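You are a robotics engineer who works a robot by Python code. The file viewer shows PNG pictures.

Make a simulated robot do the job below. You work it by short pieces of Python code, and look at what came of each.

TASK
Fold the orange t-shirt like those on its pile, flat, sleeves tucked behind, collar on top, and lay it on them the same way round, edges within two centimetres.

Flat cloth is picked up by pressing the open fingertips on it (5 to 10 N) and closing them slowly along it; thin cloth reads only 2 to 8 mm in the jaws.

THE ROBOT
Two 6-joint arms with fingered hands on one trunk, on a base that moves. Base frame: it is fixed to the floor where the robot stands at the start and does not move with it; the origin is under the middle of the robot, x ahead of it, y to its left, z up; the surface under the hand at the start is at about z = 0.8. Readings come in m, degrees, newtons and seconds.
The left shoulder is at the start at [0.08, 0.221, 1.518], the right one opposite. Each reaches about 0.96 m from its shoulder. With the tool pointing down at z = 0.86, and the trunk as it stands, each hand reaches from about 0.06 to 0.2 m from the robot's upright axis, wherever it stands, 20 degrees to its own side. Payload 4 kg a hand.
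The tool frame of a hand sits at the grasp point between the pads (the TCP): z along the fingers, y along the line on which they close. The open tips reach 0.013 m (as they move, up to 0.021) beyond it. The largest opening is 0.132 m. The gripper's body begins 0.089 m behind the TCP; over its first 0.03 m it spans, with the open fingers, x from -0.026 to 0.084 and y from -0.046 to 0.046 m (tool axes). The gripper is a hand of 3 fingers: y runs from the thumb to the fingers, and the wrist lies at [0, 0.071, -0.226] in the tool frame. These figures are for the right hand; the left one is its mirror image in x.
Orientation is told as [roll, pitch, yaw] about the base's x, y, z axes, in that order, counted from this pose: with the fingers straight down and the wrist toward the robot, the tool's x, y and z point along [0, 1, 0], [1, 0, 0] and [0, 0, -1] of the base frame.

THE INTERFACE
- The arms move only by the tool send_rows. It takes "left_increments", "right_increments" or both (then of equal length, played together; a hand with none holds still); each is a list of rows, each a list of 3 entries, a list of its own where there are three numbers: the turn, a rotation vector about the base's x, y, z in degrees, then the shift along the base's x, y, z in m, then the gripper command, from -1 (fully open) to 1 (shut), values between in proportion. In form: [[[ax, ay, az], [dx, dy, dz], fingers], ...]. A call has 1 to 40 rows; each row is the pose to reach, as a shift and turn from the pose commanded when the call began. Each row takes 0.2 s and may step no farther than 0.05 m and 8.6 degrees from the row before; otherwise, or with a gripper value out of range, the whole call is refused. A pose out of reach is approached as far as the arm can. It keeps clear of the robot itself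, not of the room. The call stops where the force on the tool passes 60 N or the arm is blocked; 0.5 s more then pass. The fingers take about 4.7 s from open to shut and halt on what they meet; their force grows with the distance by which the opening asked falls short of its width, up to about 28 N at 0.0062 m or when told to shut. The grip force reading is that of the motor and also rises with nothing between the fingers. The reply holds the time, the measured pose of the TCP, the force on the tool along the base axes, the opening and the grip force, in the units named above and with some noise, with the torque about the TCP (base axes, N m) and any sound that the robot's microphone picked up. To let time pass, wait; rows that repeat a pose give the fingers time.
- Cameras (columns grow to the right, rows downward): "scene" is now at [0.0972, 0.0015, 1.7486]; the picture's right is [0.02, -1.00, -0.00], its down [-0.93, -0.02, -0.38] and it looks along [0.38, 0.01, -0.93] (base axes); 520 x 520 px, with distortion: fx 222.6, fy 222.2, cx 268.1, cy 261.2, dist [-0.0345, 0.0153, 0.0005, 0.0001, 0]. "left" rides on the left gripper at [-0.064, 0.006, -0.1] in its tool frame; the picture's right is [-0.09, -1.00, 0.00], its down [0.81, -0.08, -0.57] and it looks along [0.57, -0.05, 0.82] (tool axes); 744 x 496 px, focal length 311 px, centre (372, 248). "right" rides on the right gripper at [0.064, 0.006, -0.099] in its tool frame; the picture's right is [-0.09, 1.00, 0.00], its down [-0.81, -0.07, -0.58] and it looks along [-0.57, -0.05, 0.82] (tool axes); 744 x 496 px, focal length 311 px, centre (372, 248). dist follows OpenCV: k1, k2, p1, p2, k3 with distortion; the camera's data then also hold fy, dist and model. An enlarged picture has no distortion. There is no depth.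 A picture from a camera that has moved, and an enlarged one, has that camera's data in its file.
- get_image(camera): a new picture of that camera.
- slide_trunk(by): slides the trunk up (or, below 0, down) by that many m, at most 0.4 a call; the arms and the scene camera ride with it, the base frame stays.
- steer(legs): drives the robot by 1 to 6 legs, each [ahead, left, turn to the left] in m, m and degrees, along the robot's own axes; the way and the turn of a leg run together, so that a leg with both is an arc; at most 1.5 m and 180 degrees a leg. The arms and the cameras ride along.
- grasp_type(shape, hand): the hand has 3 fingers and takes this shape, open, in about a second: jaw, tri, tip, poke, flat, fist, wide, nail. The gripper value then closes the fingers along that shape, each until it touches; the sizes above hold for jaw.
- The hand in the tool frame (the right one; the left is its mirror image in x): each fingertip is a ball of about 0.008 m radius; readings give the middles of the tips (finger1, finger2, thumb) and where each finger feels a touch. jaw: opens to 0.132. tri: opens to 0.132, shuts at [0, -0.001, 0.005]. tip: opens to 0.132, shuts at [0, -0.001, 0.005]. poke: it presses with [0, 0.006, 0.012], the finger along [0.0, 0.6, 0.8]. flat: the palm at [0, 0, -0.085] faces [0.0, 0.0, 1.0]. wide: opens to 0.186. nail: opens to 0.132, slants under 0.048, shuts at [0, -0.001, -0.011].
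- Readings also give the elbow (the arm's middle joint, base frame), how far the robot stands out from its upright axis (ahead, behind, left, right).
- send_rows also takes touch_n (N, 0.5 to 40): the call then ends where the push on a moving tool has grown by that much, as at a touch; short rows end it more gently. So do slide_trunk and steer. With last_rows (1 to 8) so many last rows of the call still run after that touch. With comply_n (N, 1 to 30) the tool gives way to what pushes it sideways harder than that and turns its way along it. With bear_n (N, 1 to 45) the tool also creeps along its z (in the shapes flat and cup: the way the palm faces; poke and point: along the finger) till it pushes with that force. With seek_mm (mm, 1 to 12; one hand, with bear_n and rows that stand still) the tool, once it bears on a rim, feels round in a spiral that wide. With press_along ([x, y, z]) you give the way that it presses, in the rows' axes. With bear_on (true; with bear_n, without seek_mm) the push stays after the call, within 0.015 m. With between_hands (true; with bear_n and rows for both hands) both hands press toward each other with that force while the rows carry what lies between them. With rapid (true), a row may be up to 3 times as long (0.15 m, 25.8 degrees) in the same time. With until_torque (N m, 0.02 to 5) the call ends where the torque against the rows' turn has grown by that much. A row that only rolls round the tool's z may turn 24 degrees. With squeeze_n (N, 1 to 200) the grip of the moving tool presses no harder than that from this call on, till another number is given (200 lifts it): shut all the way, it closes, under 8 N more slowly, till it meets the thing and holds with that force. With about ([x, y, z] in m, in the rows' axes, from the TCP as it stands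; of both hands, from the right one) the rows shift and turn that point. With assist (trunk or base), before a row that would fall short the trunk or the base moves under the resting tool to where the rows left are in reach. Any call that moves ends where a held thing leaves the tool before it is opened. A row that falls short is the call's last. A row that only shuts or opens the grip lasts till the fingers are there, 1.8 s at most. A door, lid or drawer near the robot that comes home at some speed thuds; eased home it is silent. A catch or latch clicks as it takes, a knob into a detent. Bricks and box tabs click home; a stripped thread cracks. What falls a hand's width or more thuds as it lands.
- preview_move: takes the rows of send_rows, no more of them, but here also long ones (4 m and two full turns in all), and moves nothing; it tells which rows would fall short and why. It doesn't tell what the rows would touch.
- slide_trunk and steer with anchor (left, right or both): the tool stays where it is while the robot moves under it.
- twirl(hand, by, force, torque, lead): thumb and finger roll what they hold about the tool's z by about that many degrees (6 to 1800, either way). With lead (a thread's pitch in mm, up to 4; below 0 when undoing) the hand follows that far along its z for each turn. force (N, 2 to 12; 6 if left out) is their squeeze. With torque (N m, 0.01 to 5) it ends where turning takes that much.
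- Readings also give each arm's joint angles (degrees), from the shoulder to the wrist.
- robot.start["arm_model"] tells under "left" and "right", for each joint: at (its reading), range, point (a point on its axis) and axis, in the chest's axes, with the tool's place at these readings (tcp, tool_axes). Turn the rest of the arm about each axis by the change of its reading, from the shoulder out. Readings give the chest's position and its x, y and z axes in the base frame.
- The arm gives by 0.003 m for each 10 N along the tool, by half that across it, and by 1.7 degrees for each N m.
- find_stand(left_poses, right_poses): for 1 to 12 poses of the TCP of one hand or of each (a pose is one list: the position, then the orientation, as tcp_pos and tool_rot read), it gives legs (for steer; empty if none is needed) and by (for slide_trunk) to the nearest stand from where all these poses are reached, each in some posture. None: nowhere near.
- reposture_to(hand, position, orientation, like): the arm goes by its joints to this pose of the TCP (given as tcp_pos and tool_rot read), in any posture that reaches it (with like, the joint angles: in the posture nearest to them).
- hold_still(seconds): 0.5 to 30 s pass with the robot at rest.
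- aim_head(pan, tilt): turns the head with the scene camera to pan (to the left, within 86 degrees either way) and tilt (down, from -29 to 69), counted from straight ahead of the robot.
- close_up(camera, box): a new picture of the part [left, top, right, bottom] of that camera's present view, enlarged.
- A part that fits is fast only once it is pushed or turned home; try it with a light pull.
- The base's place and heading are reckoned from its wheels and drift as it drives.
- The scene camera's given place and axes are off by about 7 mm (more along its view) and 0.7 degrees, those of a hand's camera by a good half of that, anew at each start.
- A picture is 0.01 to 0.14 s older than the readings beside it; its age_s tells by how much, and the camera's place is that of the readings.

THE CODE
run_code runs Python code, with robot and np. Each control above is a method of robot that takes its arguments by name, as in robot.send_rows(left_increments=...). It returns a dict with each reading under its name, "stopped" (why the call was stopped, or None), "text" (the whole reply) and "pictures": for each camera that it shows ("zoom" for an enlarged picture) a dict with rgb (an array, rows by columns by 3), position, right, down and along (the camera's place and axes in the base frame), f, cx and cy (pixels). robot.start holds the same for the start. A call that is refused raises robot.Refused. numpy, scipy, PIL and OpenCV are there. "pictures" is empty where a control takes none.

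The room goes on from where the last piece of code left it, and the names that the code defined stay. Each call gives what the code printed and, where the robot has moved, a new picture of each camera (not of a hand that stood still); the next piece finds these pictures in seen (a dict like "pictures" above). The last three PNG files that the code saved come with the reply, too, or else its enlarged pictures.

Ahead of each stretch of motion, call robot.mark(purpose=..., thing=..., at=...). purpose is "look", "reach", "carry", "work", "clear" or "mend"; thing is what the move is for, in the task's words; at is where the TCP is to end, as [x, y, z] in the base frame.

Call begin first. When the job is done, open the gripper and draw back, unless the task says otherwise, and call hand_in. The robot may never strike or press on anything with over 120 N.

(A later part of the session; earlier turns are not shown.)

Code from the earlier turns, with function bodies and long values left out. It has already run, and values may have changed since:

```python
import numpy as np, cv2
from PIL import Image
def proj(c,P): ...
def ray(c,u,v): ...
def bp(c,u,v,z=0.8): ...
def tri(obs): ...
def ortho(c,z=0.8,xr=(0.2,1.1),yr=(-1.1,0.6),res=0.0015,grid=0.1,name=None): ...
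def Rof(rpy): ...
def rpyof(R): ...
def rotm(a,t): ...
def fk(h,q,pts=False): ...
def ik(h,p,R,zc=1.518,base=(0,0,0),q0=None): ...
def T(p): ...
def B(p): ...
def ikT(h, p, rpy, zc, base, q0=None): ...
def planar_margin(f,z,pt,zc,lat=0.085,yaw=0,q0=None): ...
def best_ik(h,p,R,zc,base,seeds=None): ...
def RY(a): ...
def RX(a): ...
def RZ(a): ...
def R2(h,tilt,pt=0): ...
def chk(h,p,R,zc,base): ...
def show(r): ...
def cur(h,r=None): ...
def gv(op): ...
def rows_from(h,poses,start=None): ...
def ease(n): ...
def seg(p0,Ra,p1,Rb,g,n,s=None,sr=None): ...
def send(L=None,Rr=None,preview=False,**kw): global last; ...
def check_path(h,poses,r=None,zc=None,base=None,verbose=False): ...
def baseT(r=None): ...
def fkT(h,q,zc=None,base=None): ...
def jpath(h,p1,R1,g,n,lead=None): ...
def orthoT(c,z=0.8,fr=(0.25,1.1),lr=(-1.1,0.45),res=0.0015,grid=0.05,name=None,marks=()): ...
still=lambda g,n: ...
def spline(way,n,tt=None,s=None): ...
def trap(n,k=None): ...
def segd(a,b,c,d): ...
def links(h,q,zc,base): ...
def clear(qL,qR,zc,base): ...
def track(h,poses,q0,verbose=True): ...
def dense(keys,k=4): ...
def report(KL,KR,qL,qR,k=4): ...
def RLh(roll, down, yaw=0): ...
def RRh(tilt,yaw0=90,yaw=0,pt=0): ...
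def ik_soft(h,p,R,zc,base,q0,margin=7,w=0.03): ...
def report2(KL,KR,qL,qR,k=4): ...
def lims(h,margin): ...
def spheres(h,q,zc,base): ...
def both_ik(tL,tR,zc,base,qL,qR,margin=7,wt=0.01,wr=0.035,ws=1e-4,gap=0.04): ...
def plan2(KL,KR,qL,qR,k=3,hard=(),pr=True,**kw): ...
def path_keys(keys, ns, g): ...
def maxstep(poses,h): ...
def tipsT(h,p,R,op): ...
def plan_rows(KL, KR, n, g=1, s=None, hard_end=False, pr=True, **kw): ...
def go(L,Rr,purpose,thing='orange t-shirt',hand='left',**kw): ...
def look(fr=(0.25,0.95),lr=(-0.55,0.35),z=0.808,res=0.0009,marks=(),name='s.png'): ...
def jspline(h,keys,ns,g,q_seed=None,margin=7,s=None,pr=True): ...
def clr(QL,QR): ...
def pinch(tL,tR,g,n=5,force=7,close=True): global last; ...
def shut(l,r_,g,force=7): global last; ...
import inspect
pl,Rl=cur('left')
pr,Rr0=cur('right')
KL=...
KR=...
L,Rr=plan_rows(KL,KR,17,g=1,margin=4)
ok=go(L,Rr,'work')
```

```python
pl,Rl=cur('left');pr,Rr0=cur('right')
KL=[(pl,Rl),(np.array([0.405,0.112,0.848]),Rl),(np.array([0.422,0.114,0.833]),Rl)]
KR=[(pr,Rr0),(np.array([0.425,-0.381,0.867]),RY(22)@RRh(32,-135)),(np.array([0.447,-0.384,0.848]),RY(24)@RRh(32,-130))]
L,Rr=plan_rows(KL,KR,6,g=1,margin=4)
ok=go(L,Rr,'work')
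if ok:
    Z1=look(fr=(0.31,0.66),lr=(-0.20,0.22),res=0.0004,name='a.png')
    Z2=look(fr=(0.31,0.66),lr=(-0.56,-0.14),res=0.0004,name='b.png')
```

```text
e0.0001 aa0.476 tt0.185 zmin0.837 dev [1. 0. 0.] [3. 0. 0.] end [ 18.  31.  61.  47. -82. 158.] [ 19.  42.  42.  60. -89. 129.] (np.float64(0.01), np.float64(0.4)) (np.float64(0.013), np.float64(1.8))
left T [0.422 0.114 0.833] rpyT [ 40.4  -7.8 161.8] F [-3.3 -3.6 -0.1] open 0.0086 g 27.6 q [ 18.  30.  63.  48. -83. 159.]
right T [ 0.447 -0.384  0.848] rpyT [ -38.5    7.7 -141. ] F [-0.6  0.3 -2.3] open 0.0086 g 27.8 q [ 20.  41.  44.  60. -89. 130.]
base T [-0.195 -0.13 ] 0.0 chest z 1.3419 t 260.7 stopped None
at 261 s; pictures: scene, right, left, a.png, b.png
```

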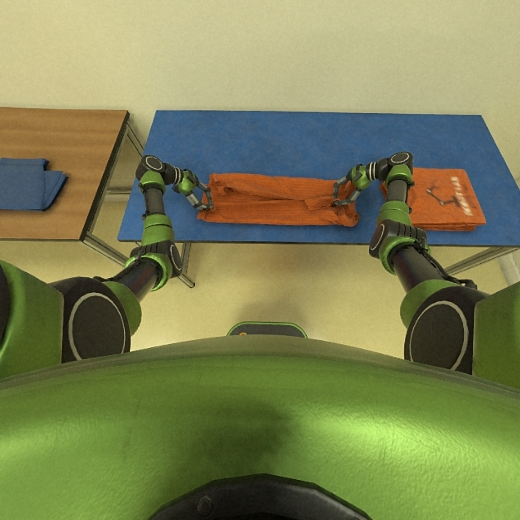

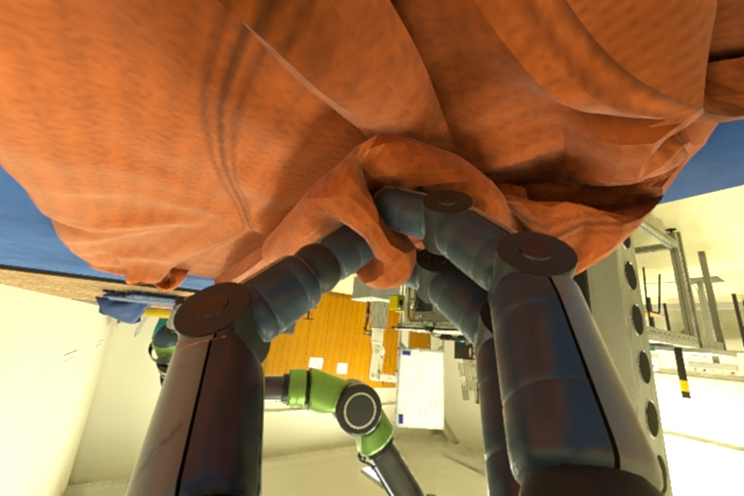

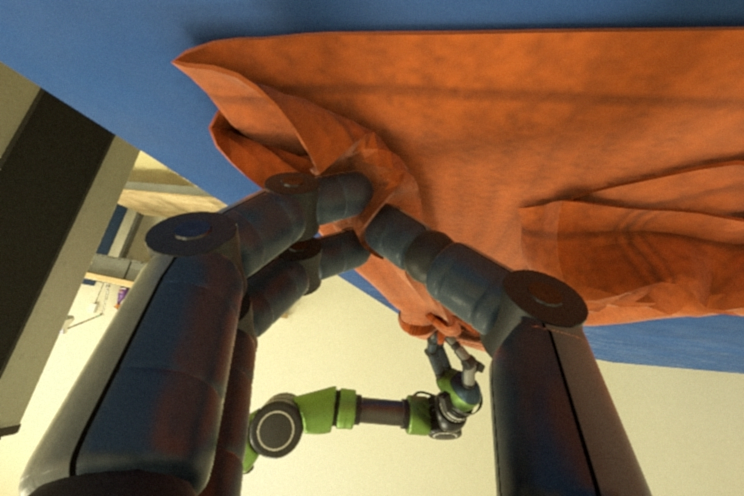

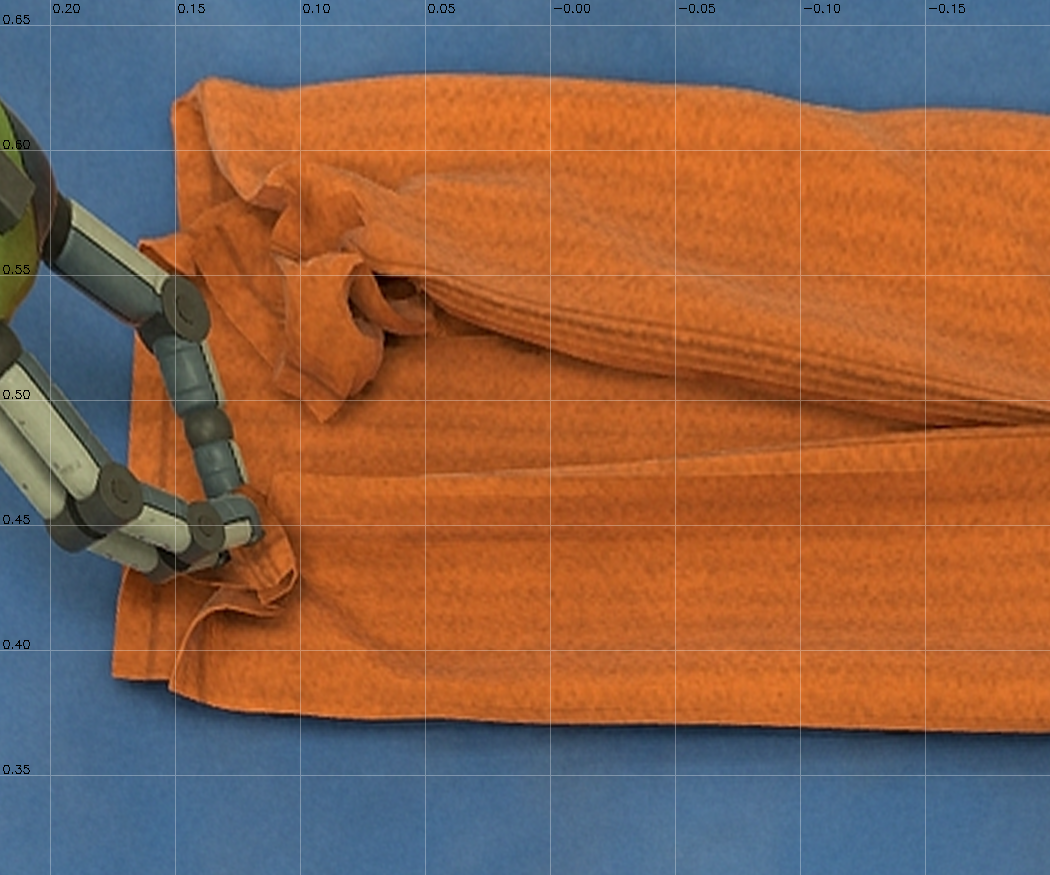

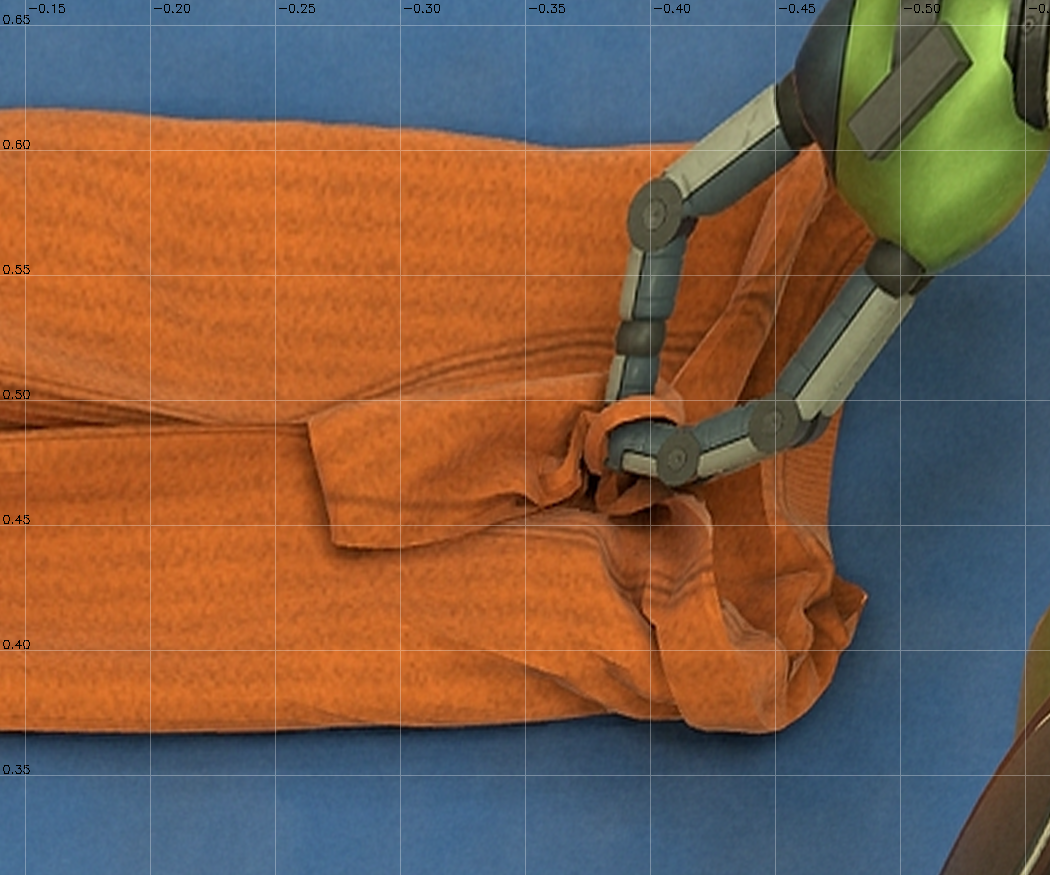

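```python
pl,Rl=cur('left');pr,Rr0=cur('right')
KL=[(pl,Rl),(np.array([0.411,0.114,0.839]),Rl),(np.array([0.398,0.114,0.840]),Rl)]
KR=[(pr,Rr0),(np.array([0.426,-0.385,0.858]),Rr0),(np.array([0.402,-0.386,0.858]),Rr0)]
L,Rr=plan_rows(KL,KR,6,g=1,margin=4)
ok=go(L,Rr,'mend')
if ok:
    Z1=look(fr=(0.31,0.66),lr=(-0.20,0.22),res=0.0004,name='a.png')
    Z2=look(fr=(0.31,0.66),lr=(-0.56,-0.14),res=0.0004,name='b.png')
```

```text
e0.0000 aa0.488 tt0.194 zmin0.837 dev [1. 0. 0.] [1. 0. 0.] end [ 19.  27.  69.  47. -86. 161.] [ 21.  32.  61.  59. -95. 137.] (np.float64(0.006), np.float64(0.4)) (np.float64(0.011), np.float64(0.9))
left T [0.399 0.114 0.841] rpyT [ 40.5  -8.2 161.2] F [-3.2 -3.8  0. ] open 0.0086 g 27.6 q [ 18.  26.  70.  47. -86. 162.]
right T [ 0.401 -0.387  0.859] rpyT [ -38.6    7.3 -140.5] F [-0.6  0.2 -2.4] open 0.0086 g 28.3 q [ 21.  32.  62.  60. -96. 137.]
base T [-0.195 -0.13 ] 0.0 chest z 1.3419 t 262.4 stopped None
at 263 s; pictures: scene, right, left, a.png, b.png
```

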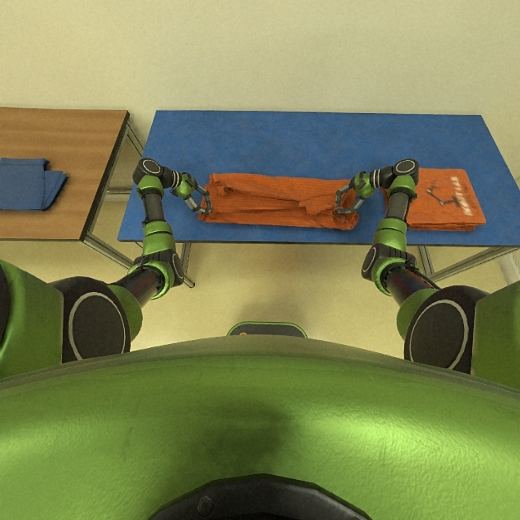

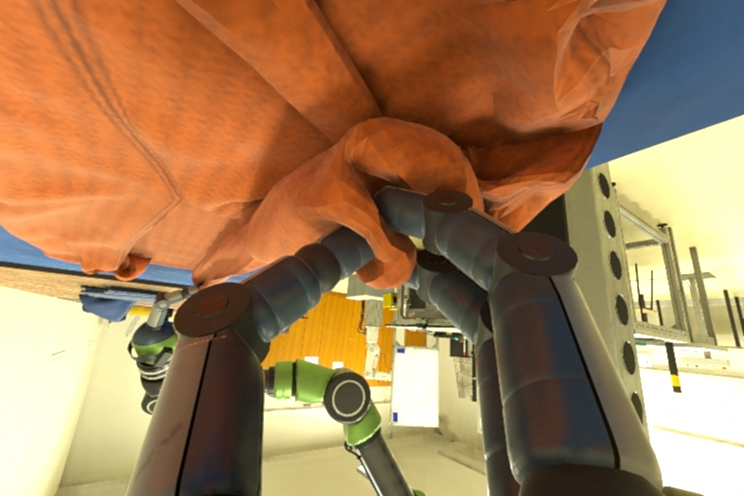

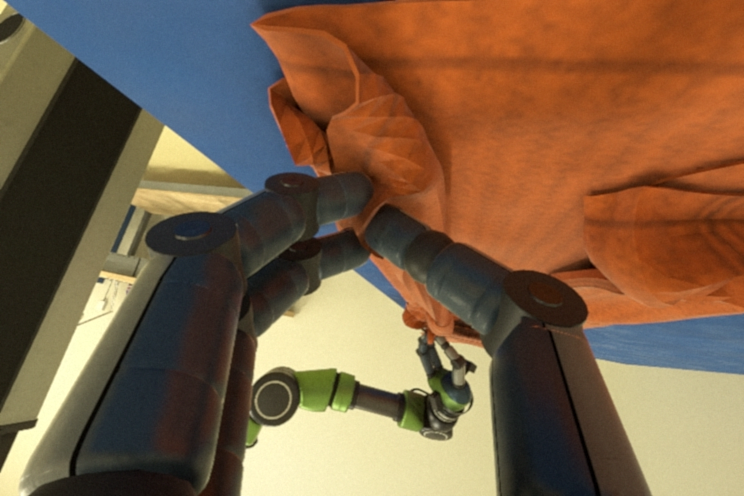

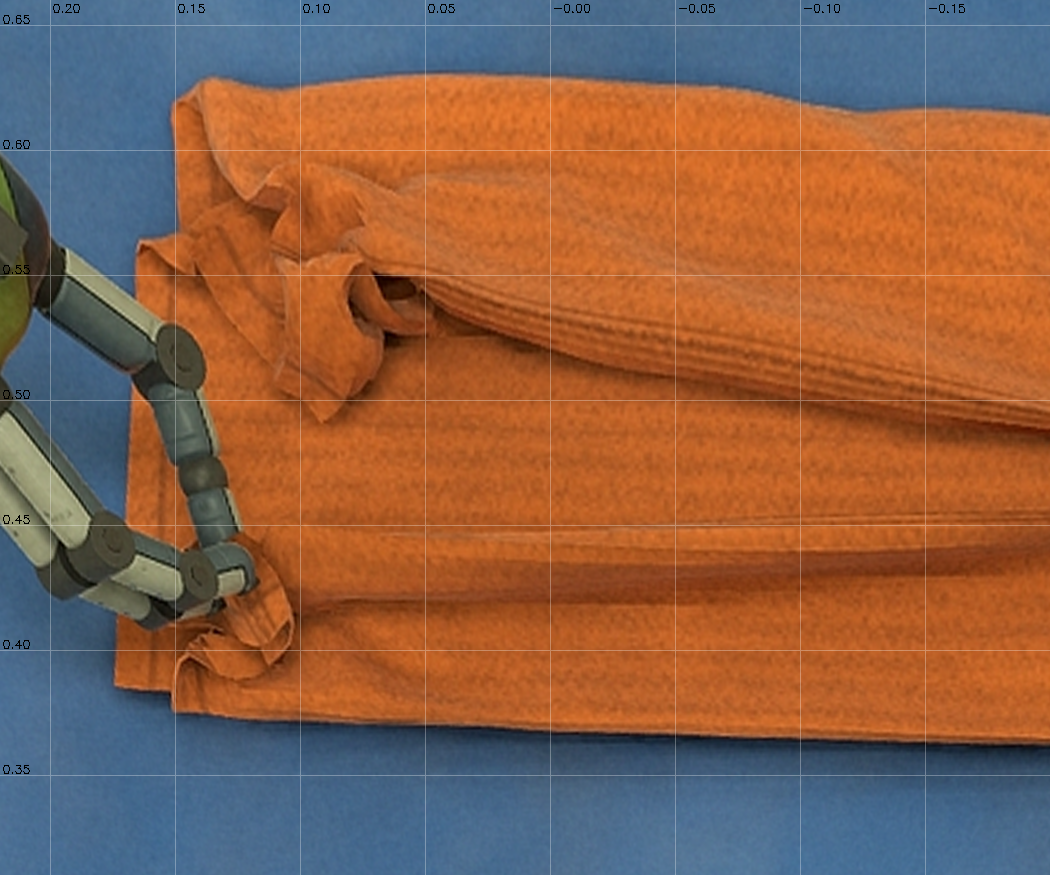

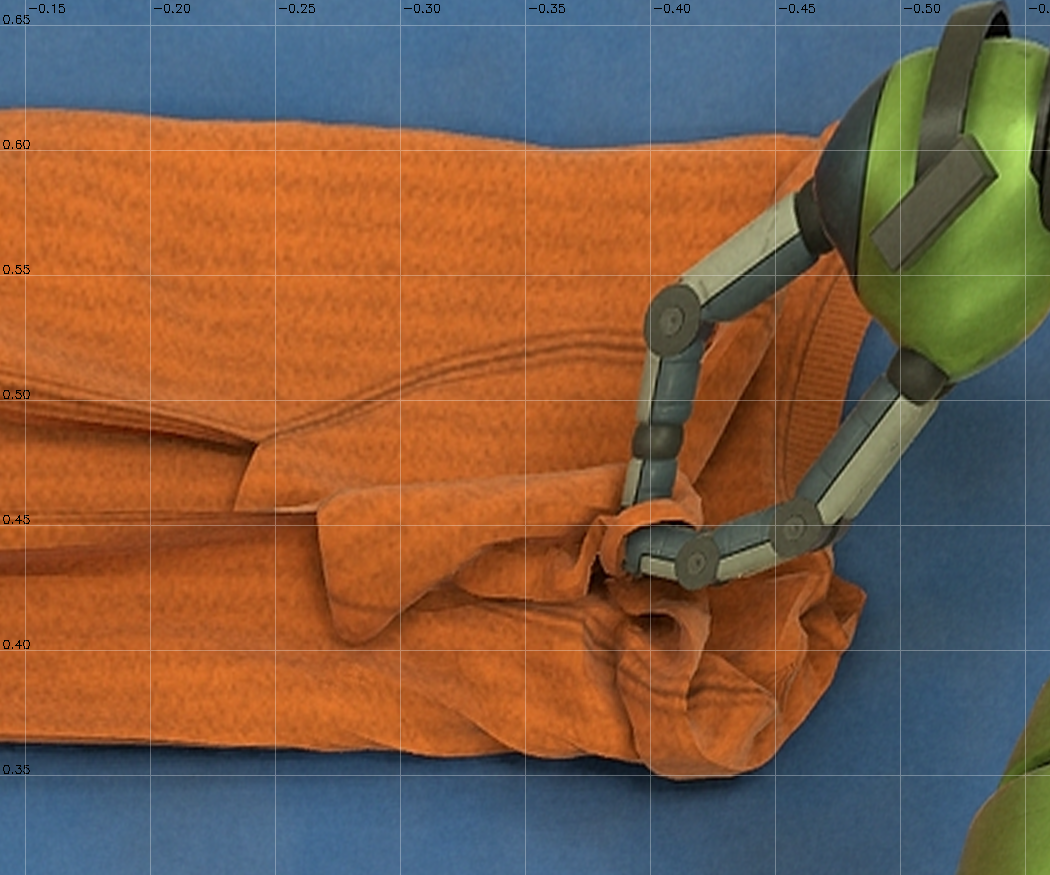

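```python
pl,Rl=cur('left');pr,Rr0=cur('right')
g=gv(0.034)
L=[(pl+np.array([d,0,dz]),Rl,g) for d,dz in ((0,0),(0,0),(0.002,-0.001),(0.006,-0.002),(0.012,-0.003),(0.018,-0.002))]
Rr=[(pr+np.array([d,0,dz]),Rr0,g) for d,dz in ((0,0),(0.002,-0.001),(0.006,-0.003),(0.014,-0.005),(0.024,-0.007),(0.034,-0.006))]
a=L[-1][0];b_=Rr[-1][0]
L+=path_keys([(a,Rl),(a-0.03*Rl[:,2]+np.array([0.003,0,0.005]),Rl),(np.array([0.47,0.15,0.93]),RY(5)@RRh(-25,135))],[3,6],g)
Rr+=path_keys([(b_,Rr0),(b_-0.03*Rr0[:,2]+np.array([0.003,0,0.005]),Rr0),(np.array([0.48,-0.44,0.95]),RY(0)@RRh(25,-115))],[3,6],g)
ok=go(L,Rr,'clear')
if ok:
    Z1=look(fr=(0.31,0.66),lr=(-0.20,0.22),res=0.0004,name='a.png')
    Z2=look(fr=(0.31,0.66),lr=(-0.56,-0.14),res=0.0004,name='b.png')
```

```text
left T [0.47 0.15 0.93] rpyT [ 21.5  13.8 138.8] F [-3.9 -2.  -0.8] open 0.0331 g 0.1 q [ 20.  34.  73.  56. -91. 134.]
right T [ 0.48 -0.44  0.95] rpyT [ -11.1   22.6 -117.1] F [-0.2 -0.4 -1.9] open 0.0351 g 0.1 q [  24.   41.   63.   65. -101.  111.]
base T [-0.195 -0.13 ] 0.0 chest z 1.3419 t 266.9 stopped None
at 267 s; pictures: scene, right, left, a.png, b.png
```

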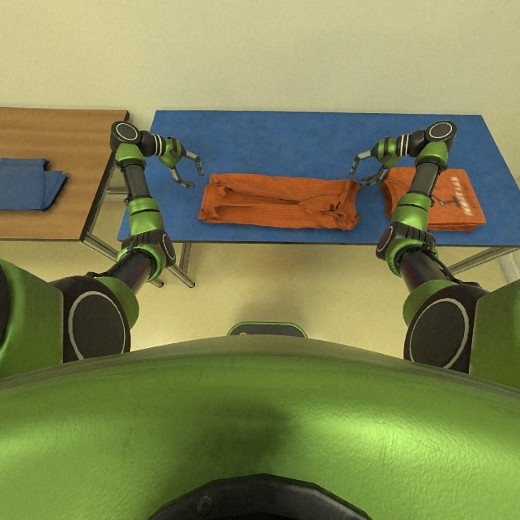

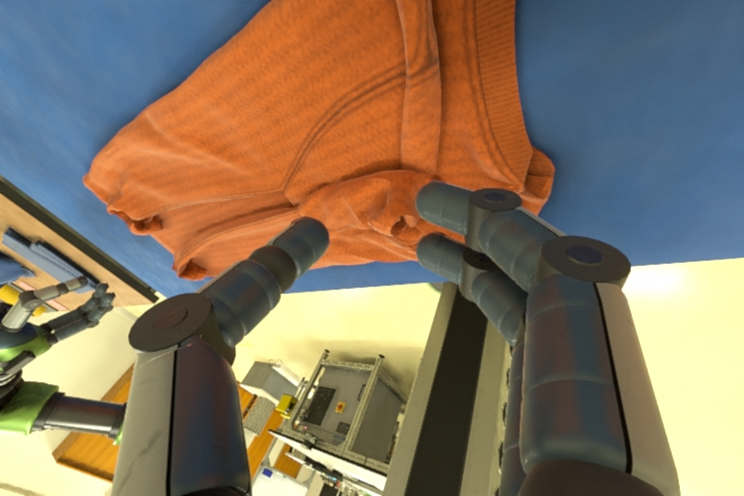

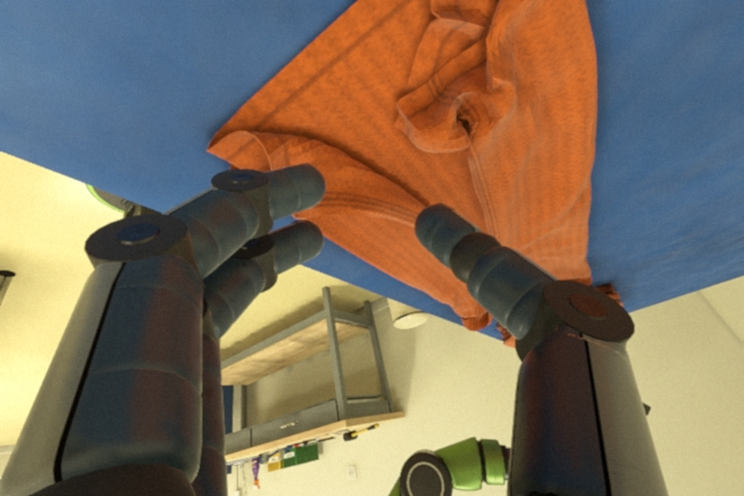

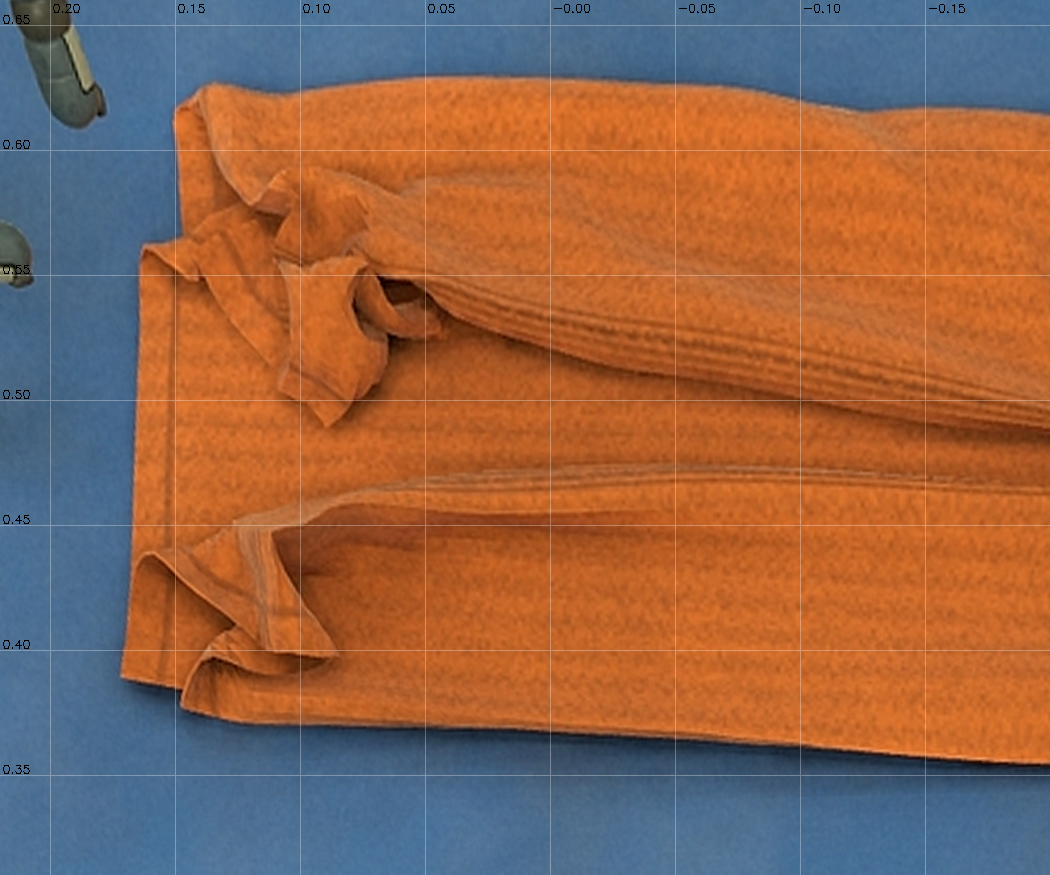

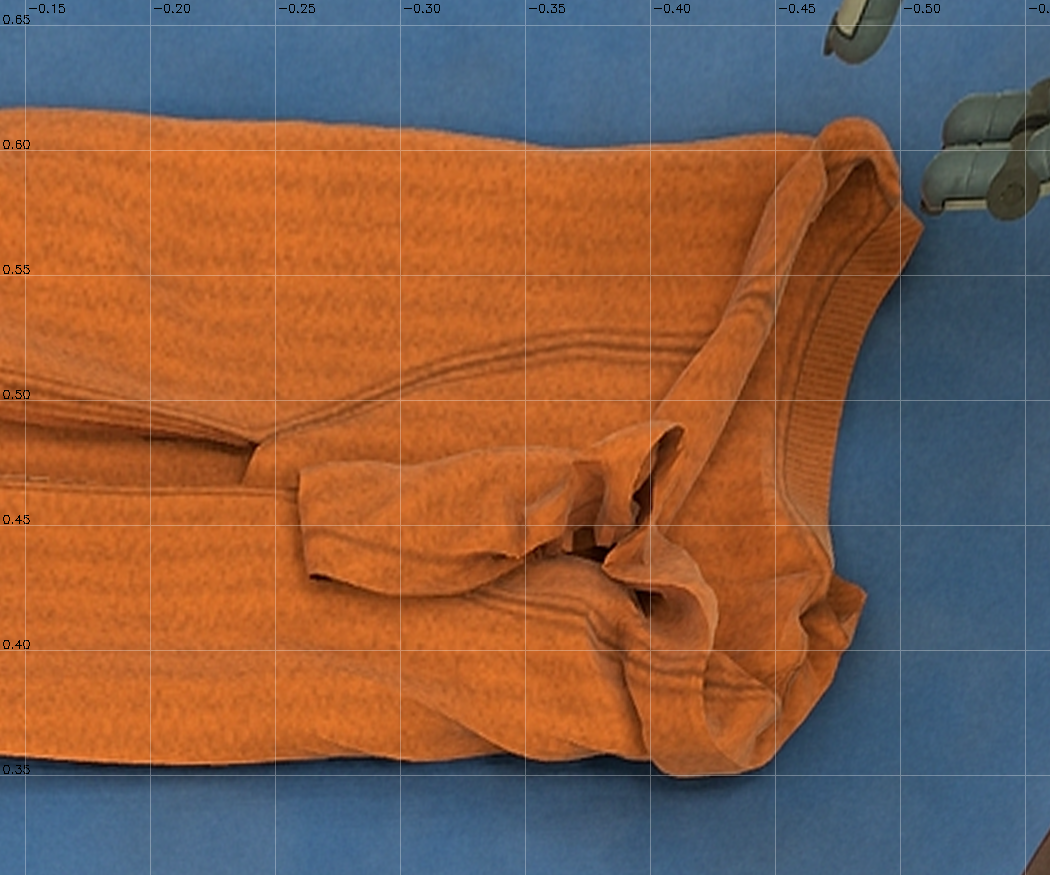

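```python
cl=robot.close_up(camera='left',box=[190,0,610,280])['pictures']['zoom']
cr=robot.close_up(camera='right',box=[260,70,590,290])['pictures']['zoom']
Image.fromarray(cl['rgb']).save('a.png');Image.fromarray(cr['rgb']).save('b.png')
print(cl['rgb'].shape,cr['rgb'].shape)
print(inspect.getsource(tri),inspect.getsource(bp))
```

```text
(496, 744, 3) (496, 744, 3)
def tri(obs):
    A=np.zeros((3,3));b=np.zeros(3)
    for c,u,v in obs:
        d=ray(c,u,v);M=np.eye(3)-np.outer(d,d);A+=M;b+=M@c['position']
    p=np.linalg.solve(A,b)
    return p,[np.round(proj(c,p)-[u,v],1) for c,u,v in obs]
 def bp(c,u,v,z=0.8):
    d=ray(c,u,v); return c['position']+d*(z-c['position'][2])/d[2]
at 267 s; pictures: a.png, b.png
```

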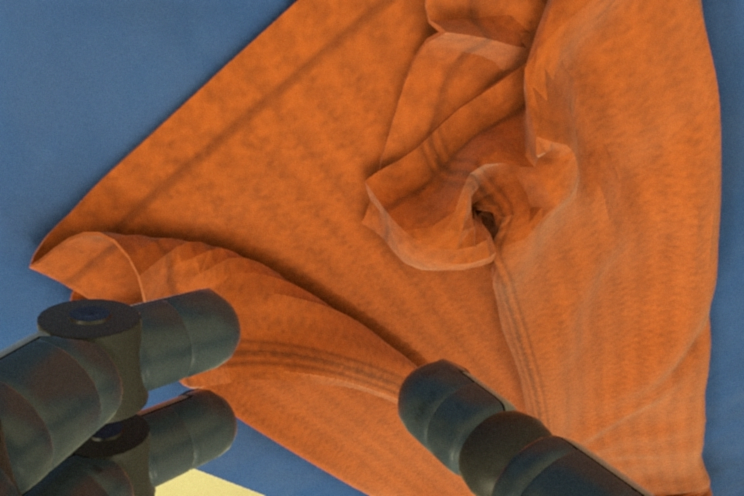

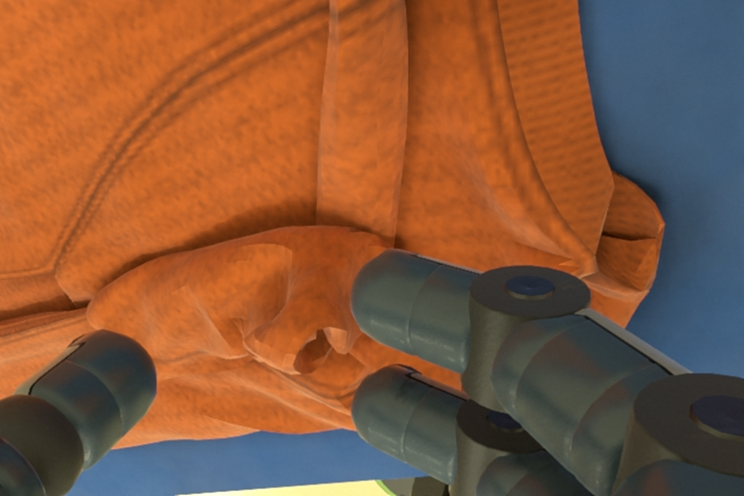

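```python
def st(f,l,c,u,v,Z=None,z=0.808):
    Z=dict(Z1 if Z is None else Z)
    uv=proj(Z,B([f,l,z]))
    Z['position']=np.array(Z['position'])-B([0.012,0.006,0])
    p,e=tri([(Z,uv[0],uv[1]),(c,u,v)])
    return T(p).round(3),e
print('hem near corner',st(0.389,0.171,cl,30,266))
print('near loop',st(0.439,0.160,cl,100,233))
print('near tip',st(0.398,0.085,cl,182,383))
print('far corner',st(0.502,0.108,cl,366,180))
print('far tip',st(0.490,0.088,cl,362,220),st(0.490,0.088,cl,410,266))
print('far top',st(0.558,0.076,cl,490,262),st(0.556,0.110,cl,480,168),st(0.556,0.110,cl,470,200))
print('far armpit',st(0.482,-0.243,cr,55,270))
print('near neck',st(0.422,-0.486,cr,663,222))
print('bundle hole',st(0.47,-0.402,cr,315,355),st(0.49,-0.41,cr,325,330))
print('sleeve corner',st(0.472,-0.26,cr,88,315))
print('bundle b',st(0.475,-0.375,cr,245,335))
```

```text
hem near corner (array([0.375, 0.166, 0.81 ]), [array([-1.8,  0.7]), array([5.2, 0.9])])
near loop (array([0.414, 0.156, 0.82 ]), [array([-7.9,  3.9]), array([23.8,  5.2])])
near tip (array([0.372, 0.081, 0.822]), [array([-7.3,  5.2]), array([16.5,  2.5])])
far corner (array([0.489, 0.103, 0.807]), [array([-0.7,  0.9]), array([2.7, 0.5])])
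far tip (array([0.479, 0.085, 0.804]), [array([-1.7,  2.1]), array([6. , 1.2])]) (array([0.478, 0.075, 0.82 ]), [array([ 5.4, -8.4]), array([-21.6,  -3.4])])
far top (array([0.514, 0.062, 0.842]), [array([-1.3,  2.8]), array([7.1, 1.2])]) (array([0.524, 0.097, 0.831]), [array([ 0.2, -0.2]), array([-0.7, -0.1])]) (array([0.517, 0.094, 0.839]), [array([-0.1,  0.2]), array([0.5, 0.1])])
far armpit (array([ 0.464, -0.249,  0.814]), [array([0.6, 0.9]), array([-2.3, -0.3])])
near neck (array([ 0.407, -0.489,  0.813]), [array([-1.1, -0.4]), array([3.6, 0.6])])
bundle hole (array([ 0.419, -0.388,  0.861]), [array([-0.7, -0.6]), array([2.3, 0.5])]) (array([ 0.432, -0.397,  0.865]), [array([2.4, 1.8]), array([-8.1, -1.5])])
sleeve corner (array([ 0.444, -0.263,  0.828]), [array([0.9, 1.2]), array([-3. , -0.4])])
bundle b (array([ 0.429, -0.364,  0.855]), [array([-2., -2.]), array([6.5, 1.3])])
at 267 s; pictures: none, as the robot has not moved
```

```python
pl,Rl=cur('left');pr,Rr0=cur('right')
A=np.array
RLs=RRh(-6,145)
gl=gv(0.012);gr=gv(0.018)
keysL=[(pl,Rl),(A([0.41,0.07,0.895]),RRh(-12,142)),(A([0.381,0.032,0.850]),RLs),(A([0.383,0.045,0.832]),RLs),(A([0.420,0.110,0.829]),RLs),(A([0.462,0.178,0.828]),RLs),(A([0.485,0.19,0.86]),RRh(-8,150)),(A([0.50,0.13,0.90]),RRh(-10,158))]
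nL=[5,4,3,5,5,3,4]
keysR=[(pr,Rr0),(A([0.41,-0.41,0.925]),RY(-12)@RRh(20,-105)),(A([0.378,-0.394,0.885]),RY(-14)@RRh(15,-100)),(A([0.388,-0.392,0.868]),RY(-10)@RRh(14,-100)),(A([0.440,-0.387,0.853]),RY(-4)@RRh(14,-100)),(A([0.482,-0.378,0.841]),RY(0)@RRh(14,-100)),(A([0.490,-0.378,0.862]),RY(-3)@RRh(15,-100)),(A([0.49,-0.41,0.93]),RY(-10)@RRh(20,-100))]
L=path_keys(keysL,nL,gl);Rr=path_keys(keysR,nL,gr)
print(maxstep(L,'left'),maxstep(Rr,'right'))
print(send(L,Rr,preview=True))
```

```text
(np.float64(0.026), np.float64(2.9)) (np.float64(0.025), np.float64(3.8))
every row is in reach
left fingertips at the last pose, as now bent (base frame): [[0.445, 0.234, 0.892], [0.441, 0.211, 0.895], [0.493, 0.213, 0.898]]
right fingertips at the last pose, as now bent (base frame): [[0.57, -0.335, 0.918], [0.546, -0.335, 0.915], [0.555, -0.288, 0.936]]
at 267 s; pictures: scene
```

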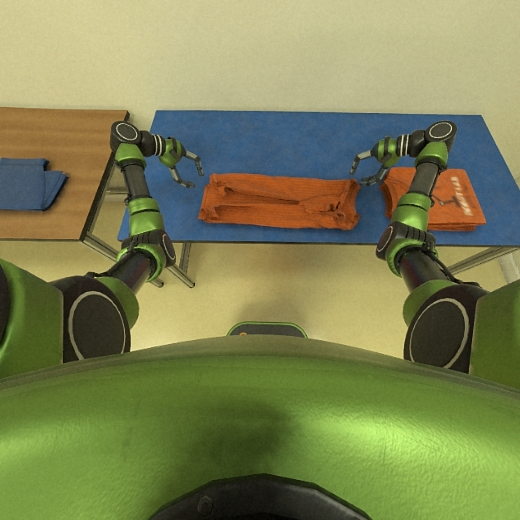

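```python
ok=go(L,Rr,'mend')
if ok:
    Z1=look(fr=(0.31,0.66),lr=(-0.20,0.22),res=0.0004,name='a.png')
    Z2=look(fr=(0.31,0.66),lr=(-0.56,-0.14),res=0.0004,name='b.png')
```

```text
left T [0.5  0.13 0.9 ] rpyT [  9.3   3.8 158.2] F [-3.1 -1.4 -0.4] open 0.0121 g 0.2 q [ 10.  30.  80.  29. -76. 152.]
right T [ 0.489 -0.41   0.93 ] rpyT [  7.1  21.3 -96.9] F [ 0.1 -0.9 -1.7] open 0.0179 g 0.1 q [  20.   36.   69.   64. -103.   92.]
base T [-0.195 -0.13 ] 0.1 chest z 1.3419 t 273.3 stopped None
at 273 s; pictures: scene, right, left, a.png, b.png
```

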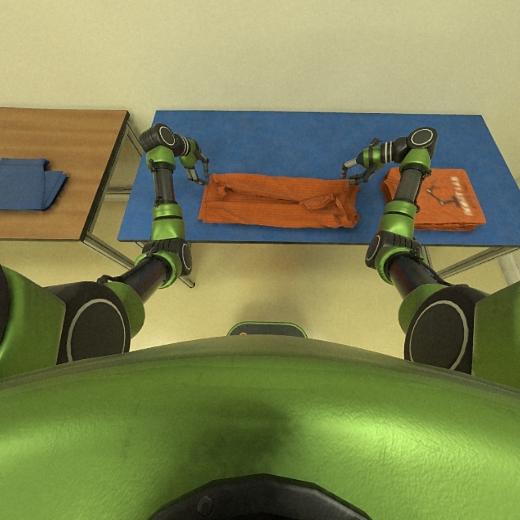

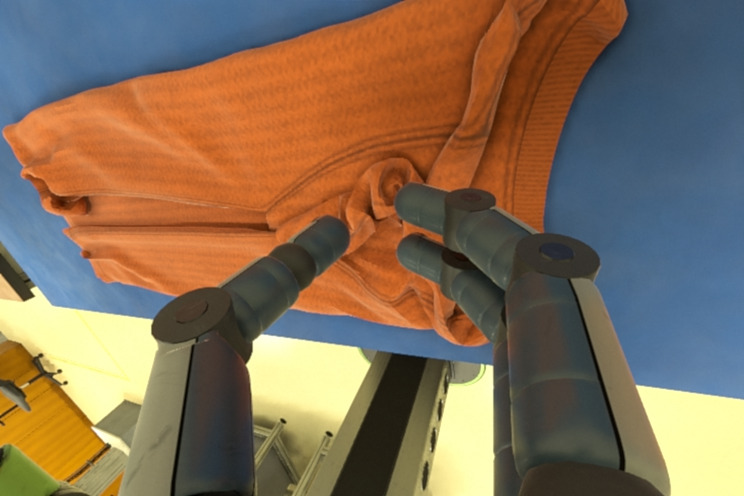

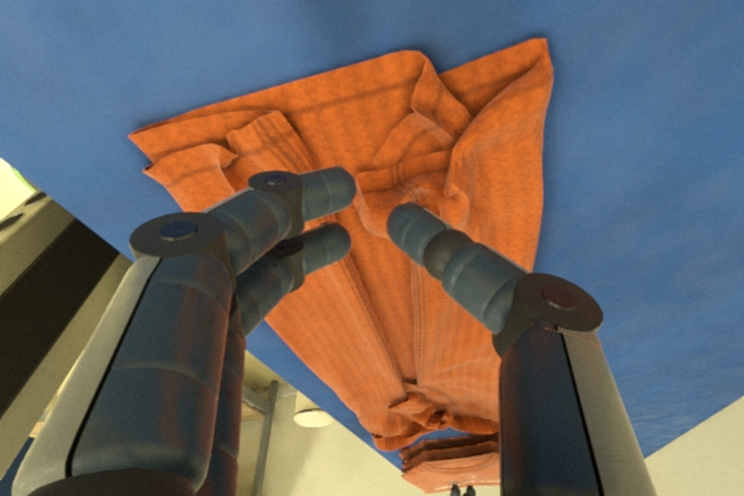

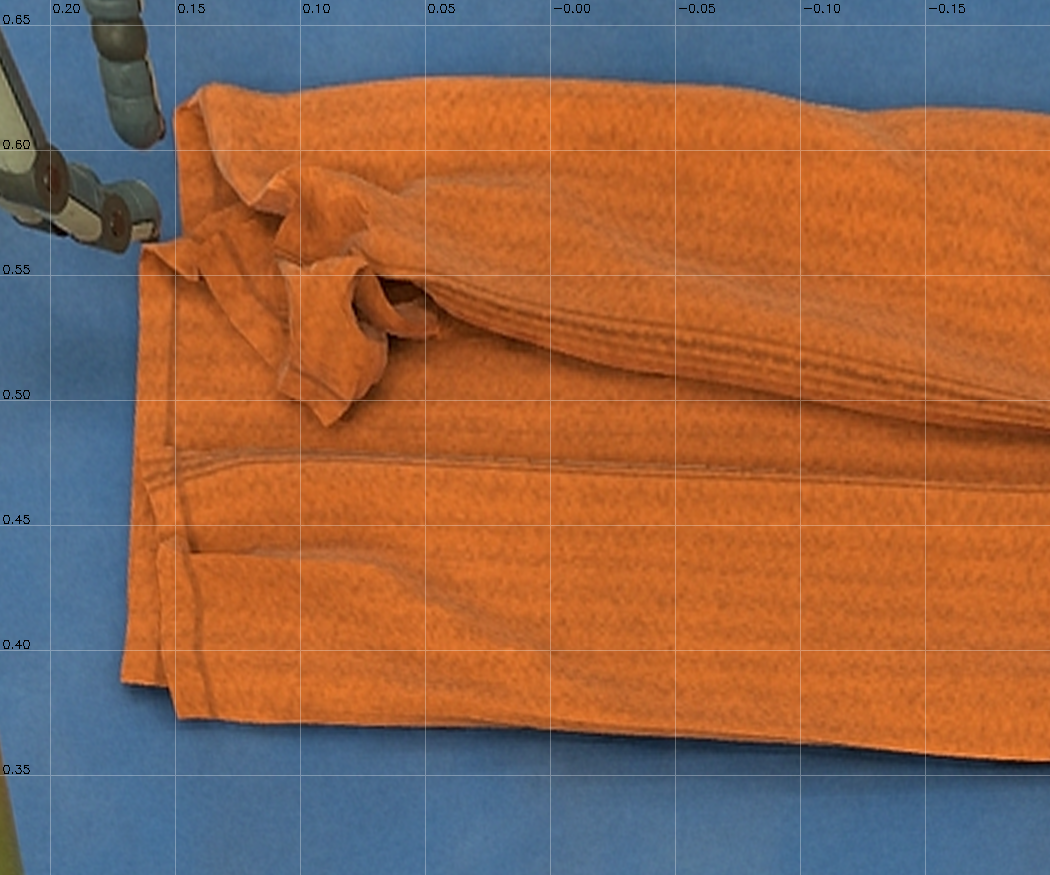

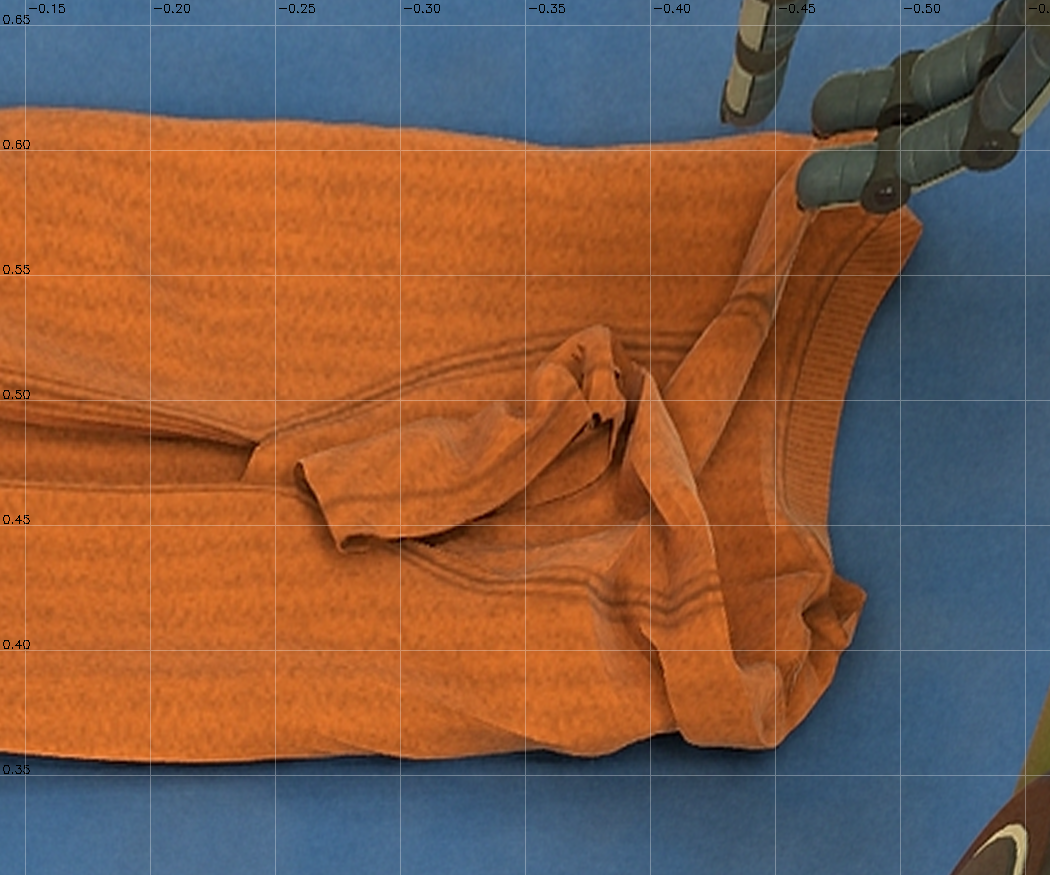

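```python
pl,Rl=cur('left');pr,Rr0=cur('right')
RLs=RRh(-6,163)
gl=gv(0.012);gr=gv(0.026)
keysL=[(pl,Rl),(A([0.513,0.055,0.885]),RRh(-8,160)),(A([0.518,0.012,0.852]),RLs),(A([0.517,0.022,0.834]),RLs),(A([0.506,0.100,0.830]),RLs),(A([0.492,0.186,0.828]),RLs),(A([0.485,0.195,0.86]),RRh(-8,155)),(A([0.46,0.12,0.92]),RRh(-12,145))]
nL=[4,4,3,5,5,3,5]
keysR=[(pr,Rr0),(A([0.43,-0.365,0.905]),RY(-10)@RRh(18,-98)),(A([0.397,-0.343,0.865]),RY(-8)@RRh(12,-96)),(A([0.406,-0.340,0.843]),RY(-6)@RRh(10,-96)),(A([0.475,-0.336,0.838]),RY(-2)@RRh(8,-94)),(A([0.555,-0.326,0.833]),RY(0)@RRh(8,-92)),(A([0.568,-0.33,0.86]),RY(-3)@RRh(10,-92)),(A([0.57,-0.41,0.93]),RY(-10)@RRh(18,-92))]
L=path_keys(keysL,nL,gl);Rr=path_keys(keysR,nL,gr)
ok=go(L,Rr,'mend')
if ok:
    Z1=look(fr=(0.31,0.66),lr=(-0.20,0.22),res=0.0004,name='a.png')
    Z2=look(fr=(0.31,0.66),lr=(-0.56,-0.14),res=0.0004,name='b.png')
```

```text
right hand would fall short: row 21, 22, 23, 24 (row 21: the arm is stretched; short by 0.012 m and 1.0 degrees; another posture of the arm reaches the last pose; with assist the robot looks for a place from which the rows are in reach)
left fingertips at the last pose, as now bent (base frame): [[0.423, 0.217, 0.911], [0.413, 0.196, 0.915], [0.444, 0.195, 0.918]]
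right fingertips at the last pose, as now bent (base frame): [[0.651, -0.311, 0.923], [0.627, -0.314, 0.918], [0.632, -0.281, 0.932]]
at 273 s; pictures: scene
```

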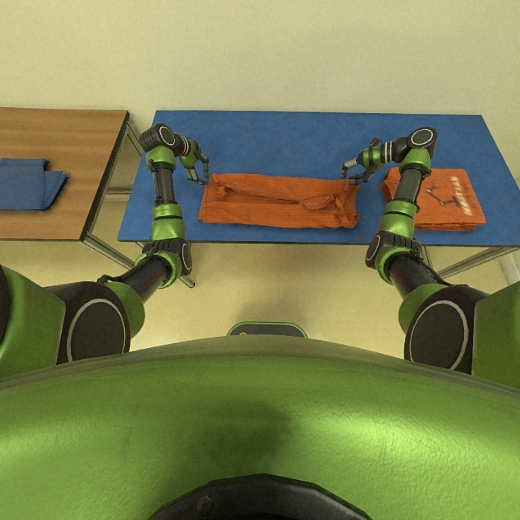

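```python
keysR=[(pr,Rr0),(A([0.43,-0.365,0.905]),RY(-10)@RRh(18,-98)),(A([0.397,-0.343,0.865]),RY(-8)@RRh(12,-98)),(A([0.406,-0.340,0.843]),RY(-8)@RRh(10,-98)),(A([0.475,-0.336,0.839]),RY(-10)@RRh(8,-100)),(A([0.552,-0.326,0.835]),RY(-14)@RRh(6,-102)),(A([0.562,-0.33,0.862]),RY(-16)@RRh(8,-102)),(A([0.55,-0.41,0.93]),RY(-16)@RRh(16,-96))]
Rr=path_keys(keysR,nL,gr)
ok=go(L,Rr,'mend')
if ok:
    Z1=look(fr=(0.31,0.66),lr=(-0.20,0.22),res=0.0004,name='a.png')
    Z2=look(fr=(0.31,0.66),lr=(-0.56,-0.14),res=0.0004,name='b.png')
```

```text
left T [0.46 0.12 0.92] rpyT [ 10.    6.7 145.8] F [-2.6 -1.3 -0.5] open 0.0121 g 0.0 q [ 12.  26.  89.  38. -85. 144.]
right T [ 0.55  -0.409  0.93 ] rpyT [ 14.8  16.7 -91.6] F [ 0.1 -0.5 -1.1] open 0.0254 g 0.1 q [ 18.  44.  56.  59. -98.  80.]
base T [-0.195 -0.13 ] 0.1 chest z 1.3419 t 279.7 stopped None
at 280 s; pictures: scene, right, left, a.png, b.png
```

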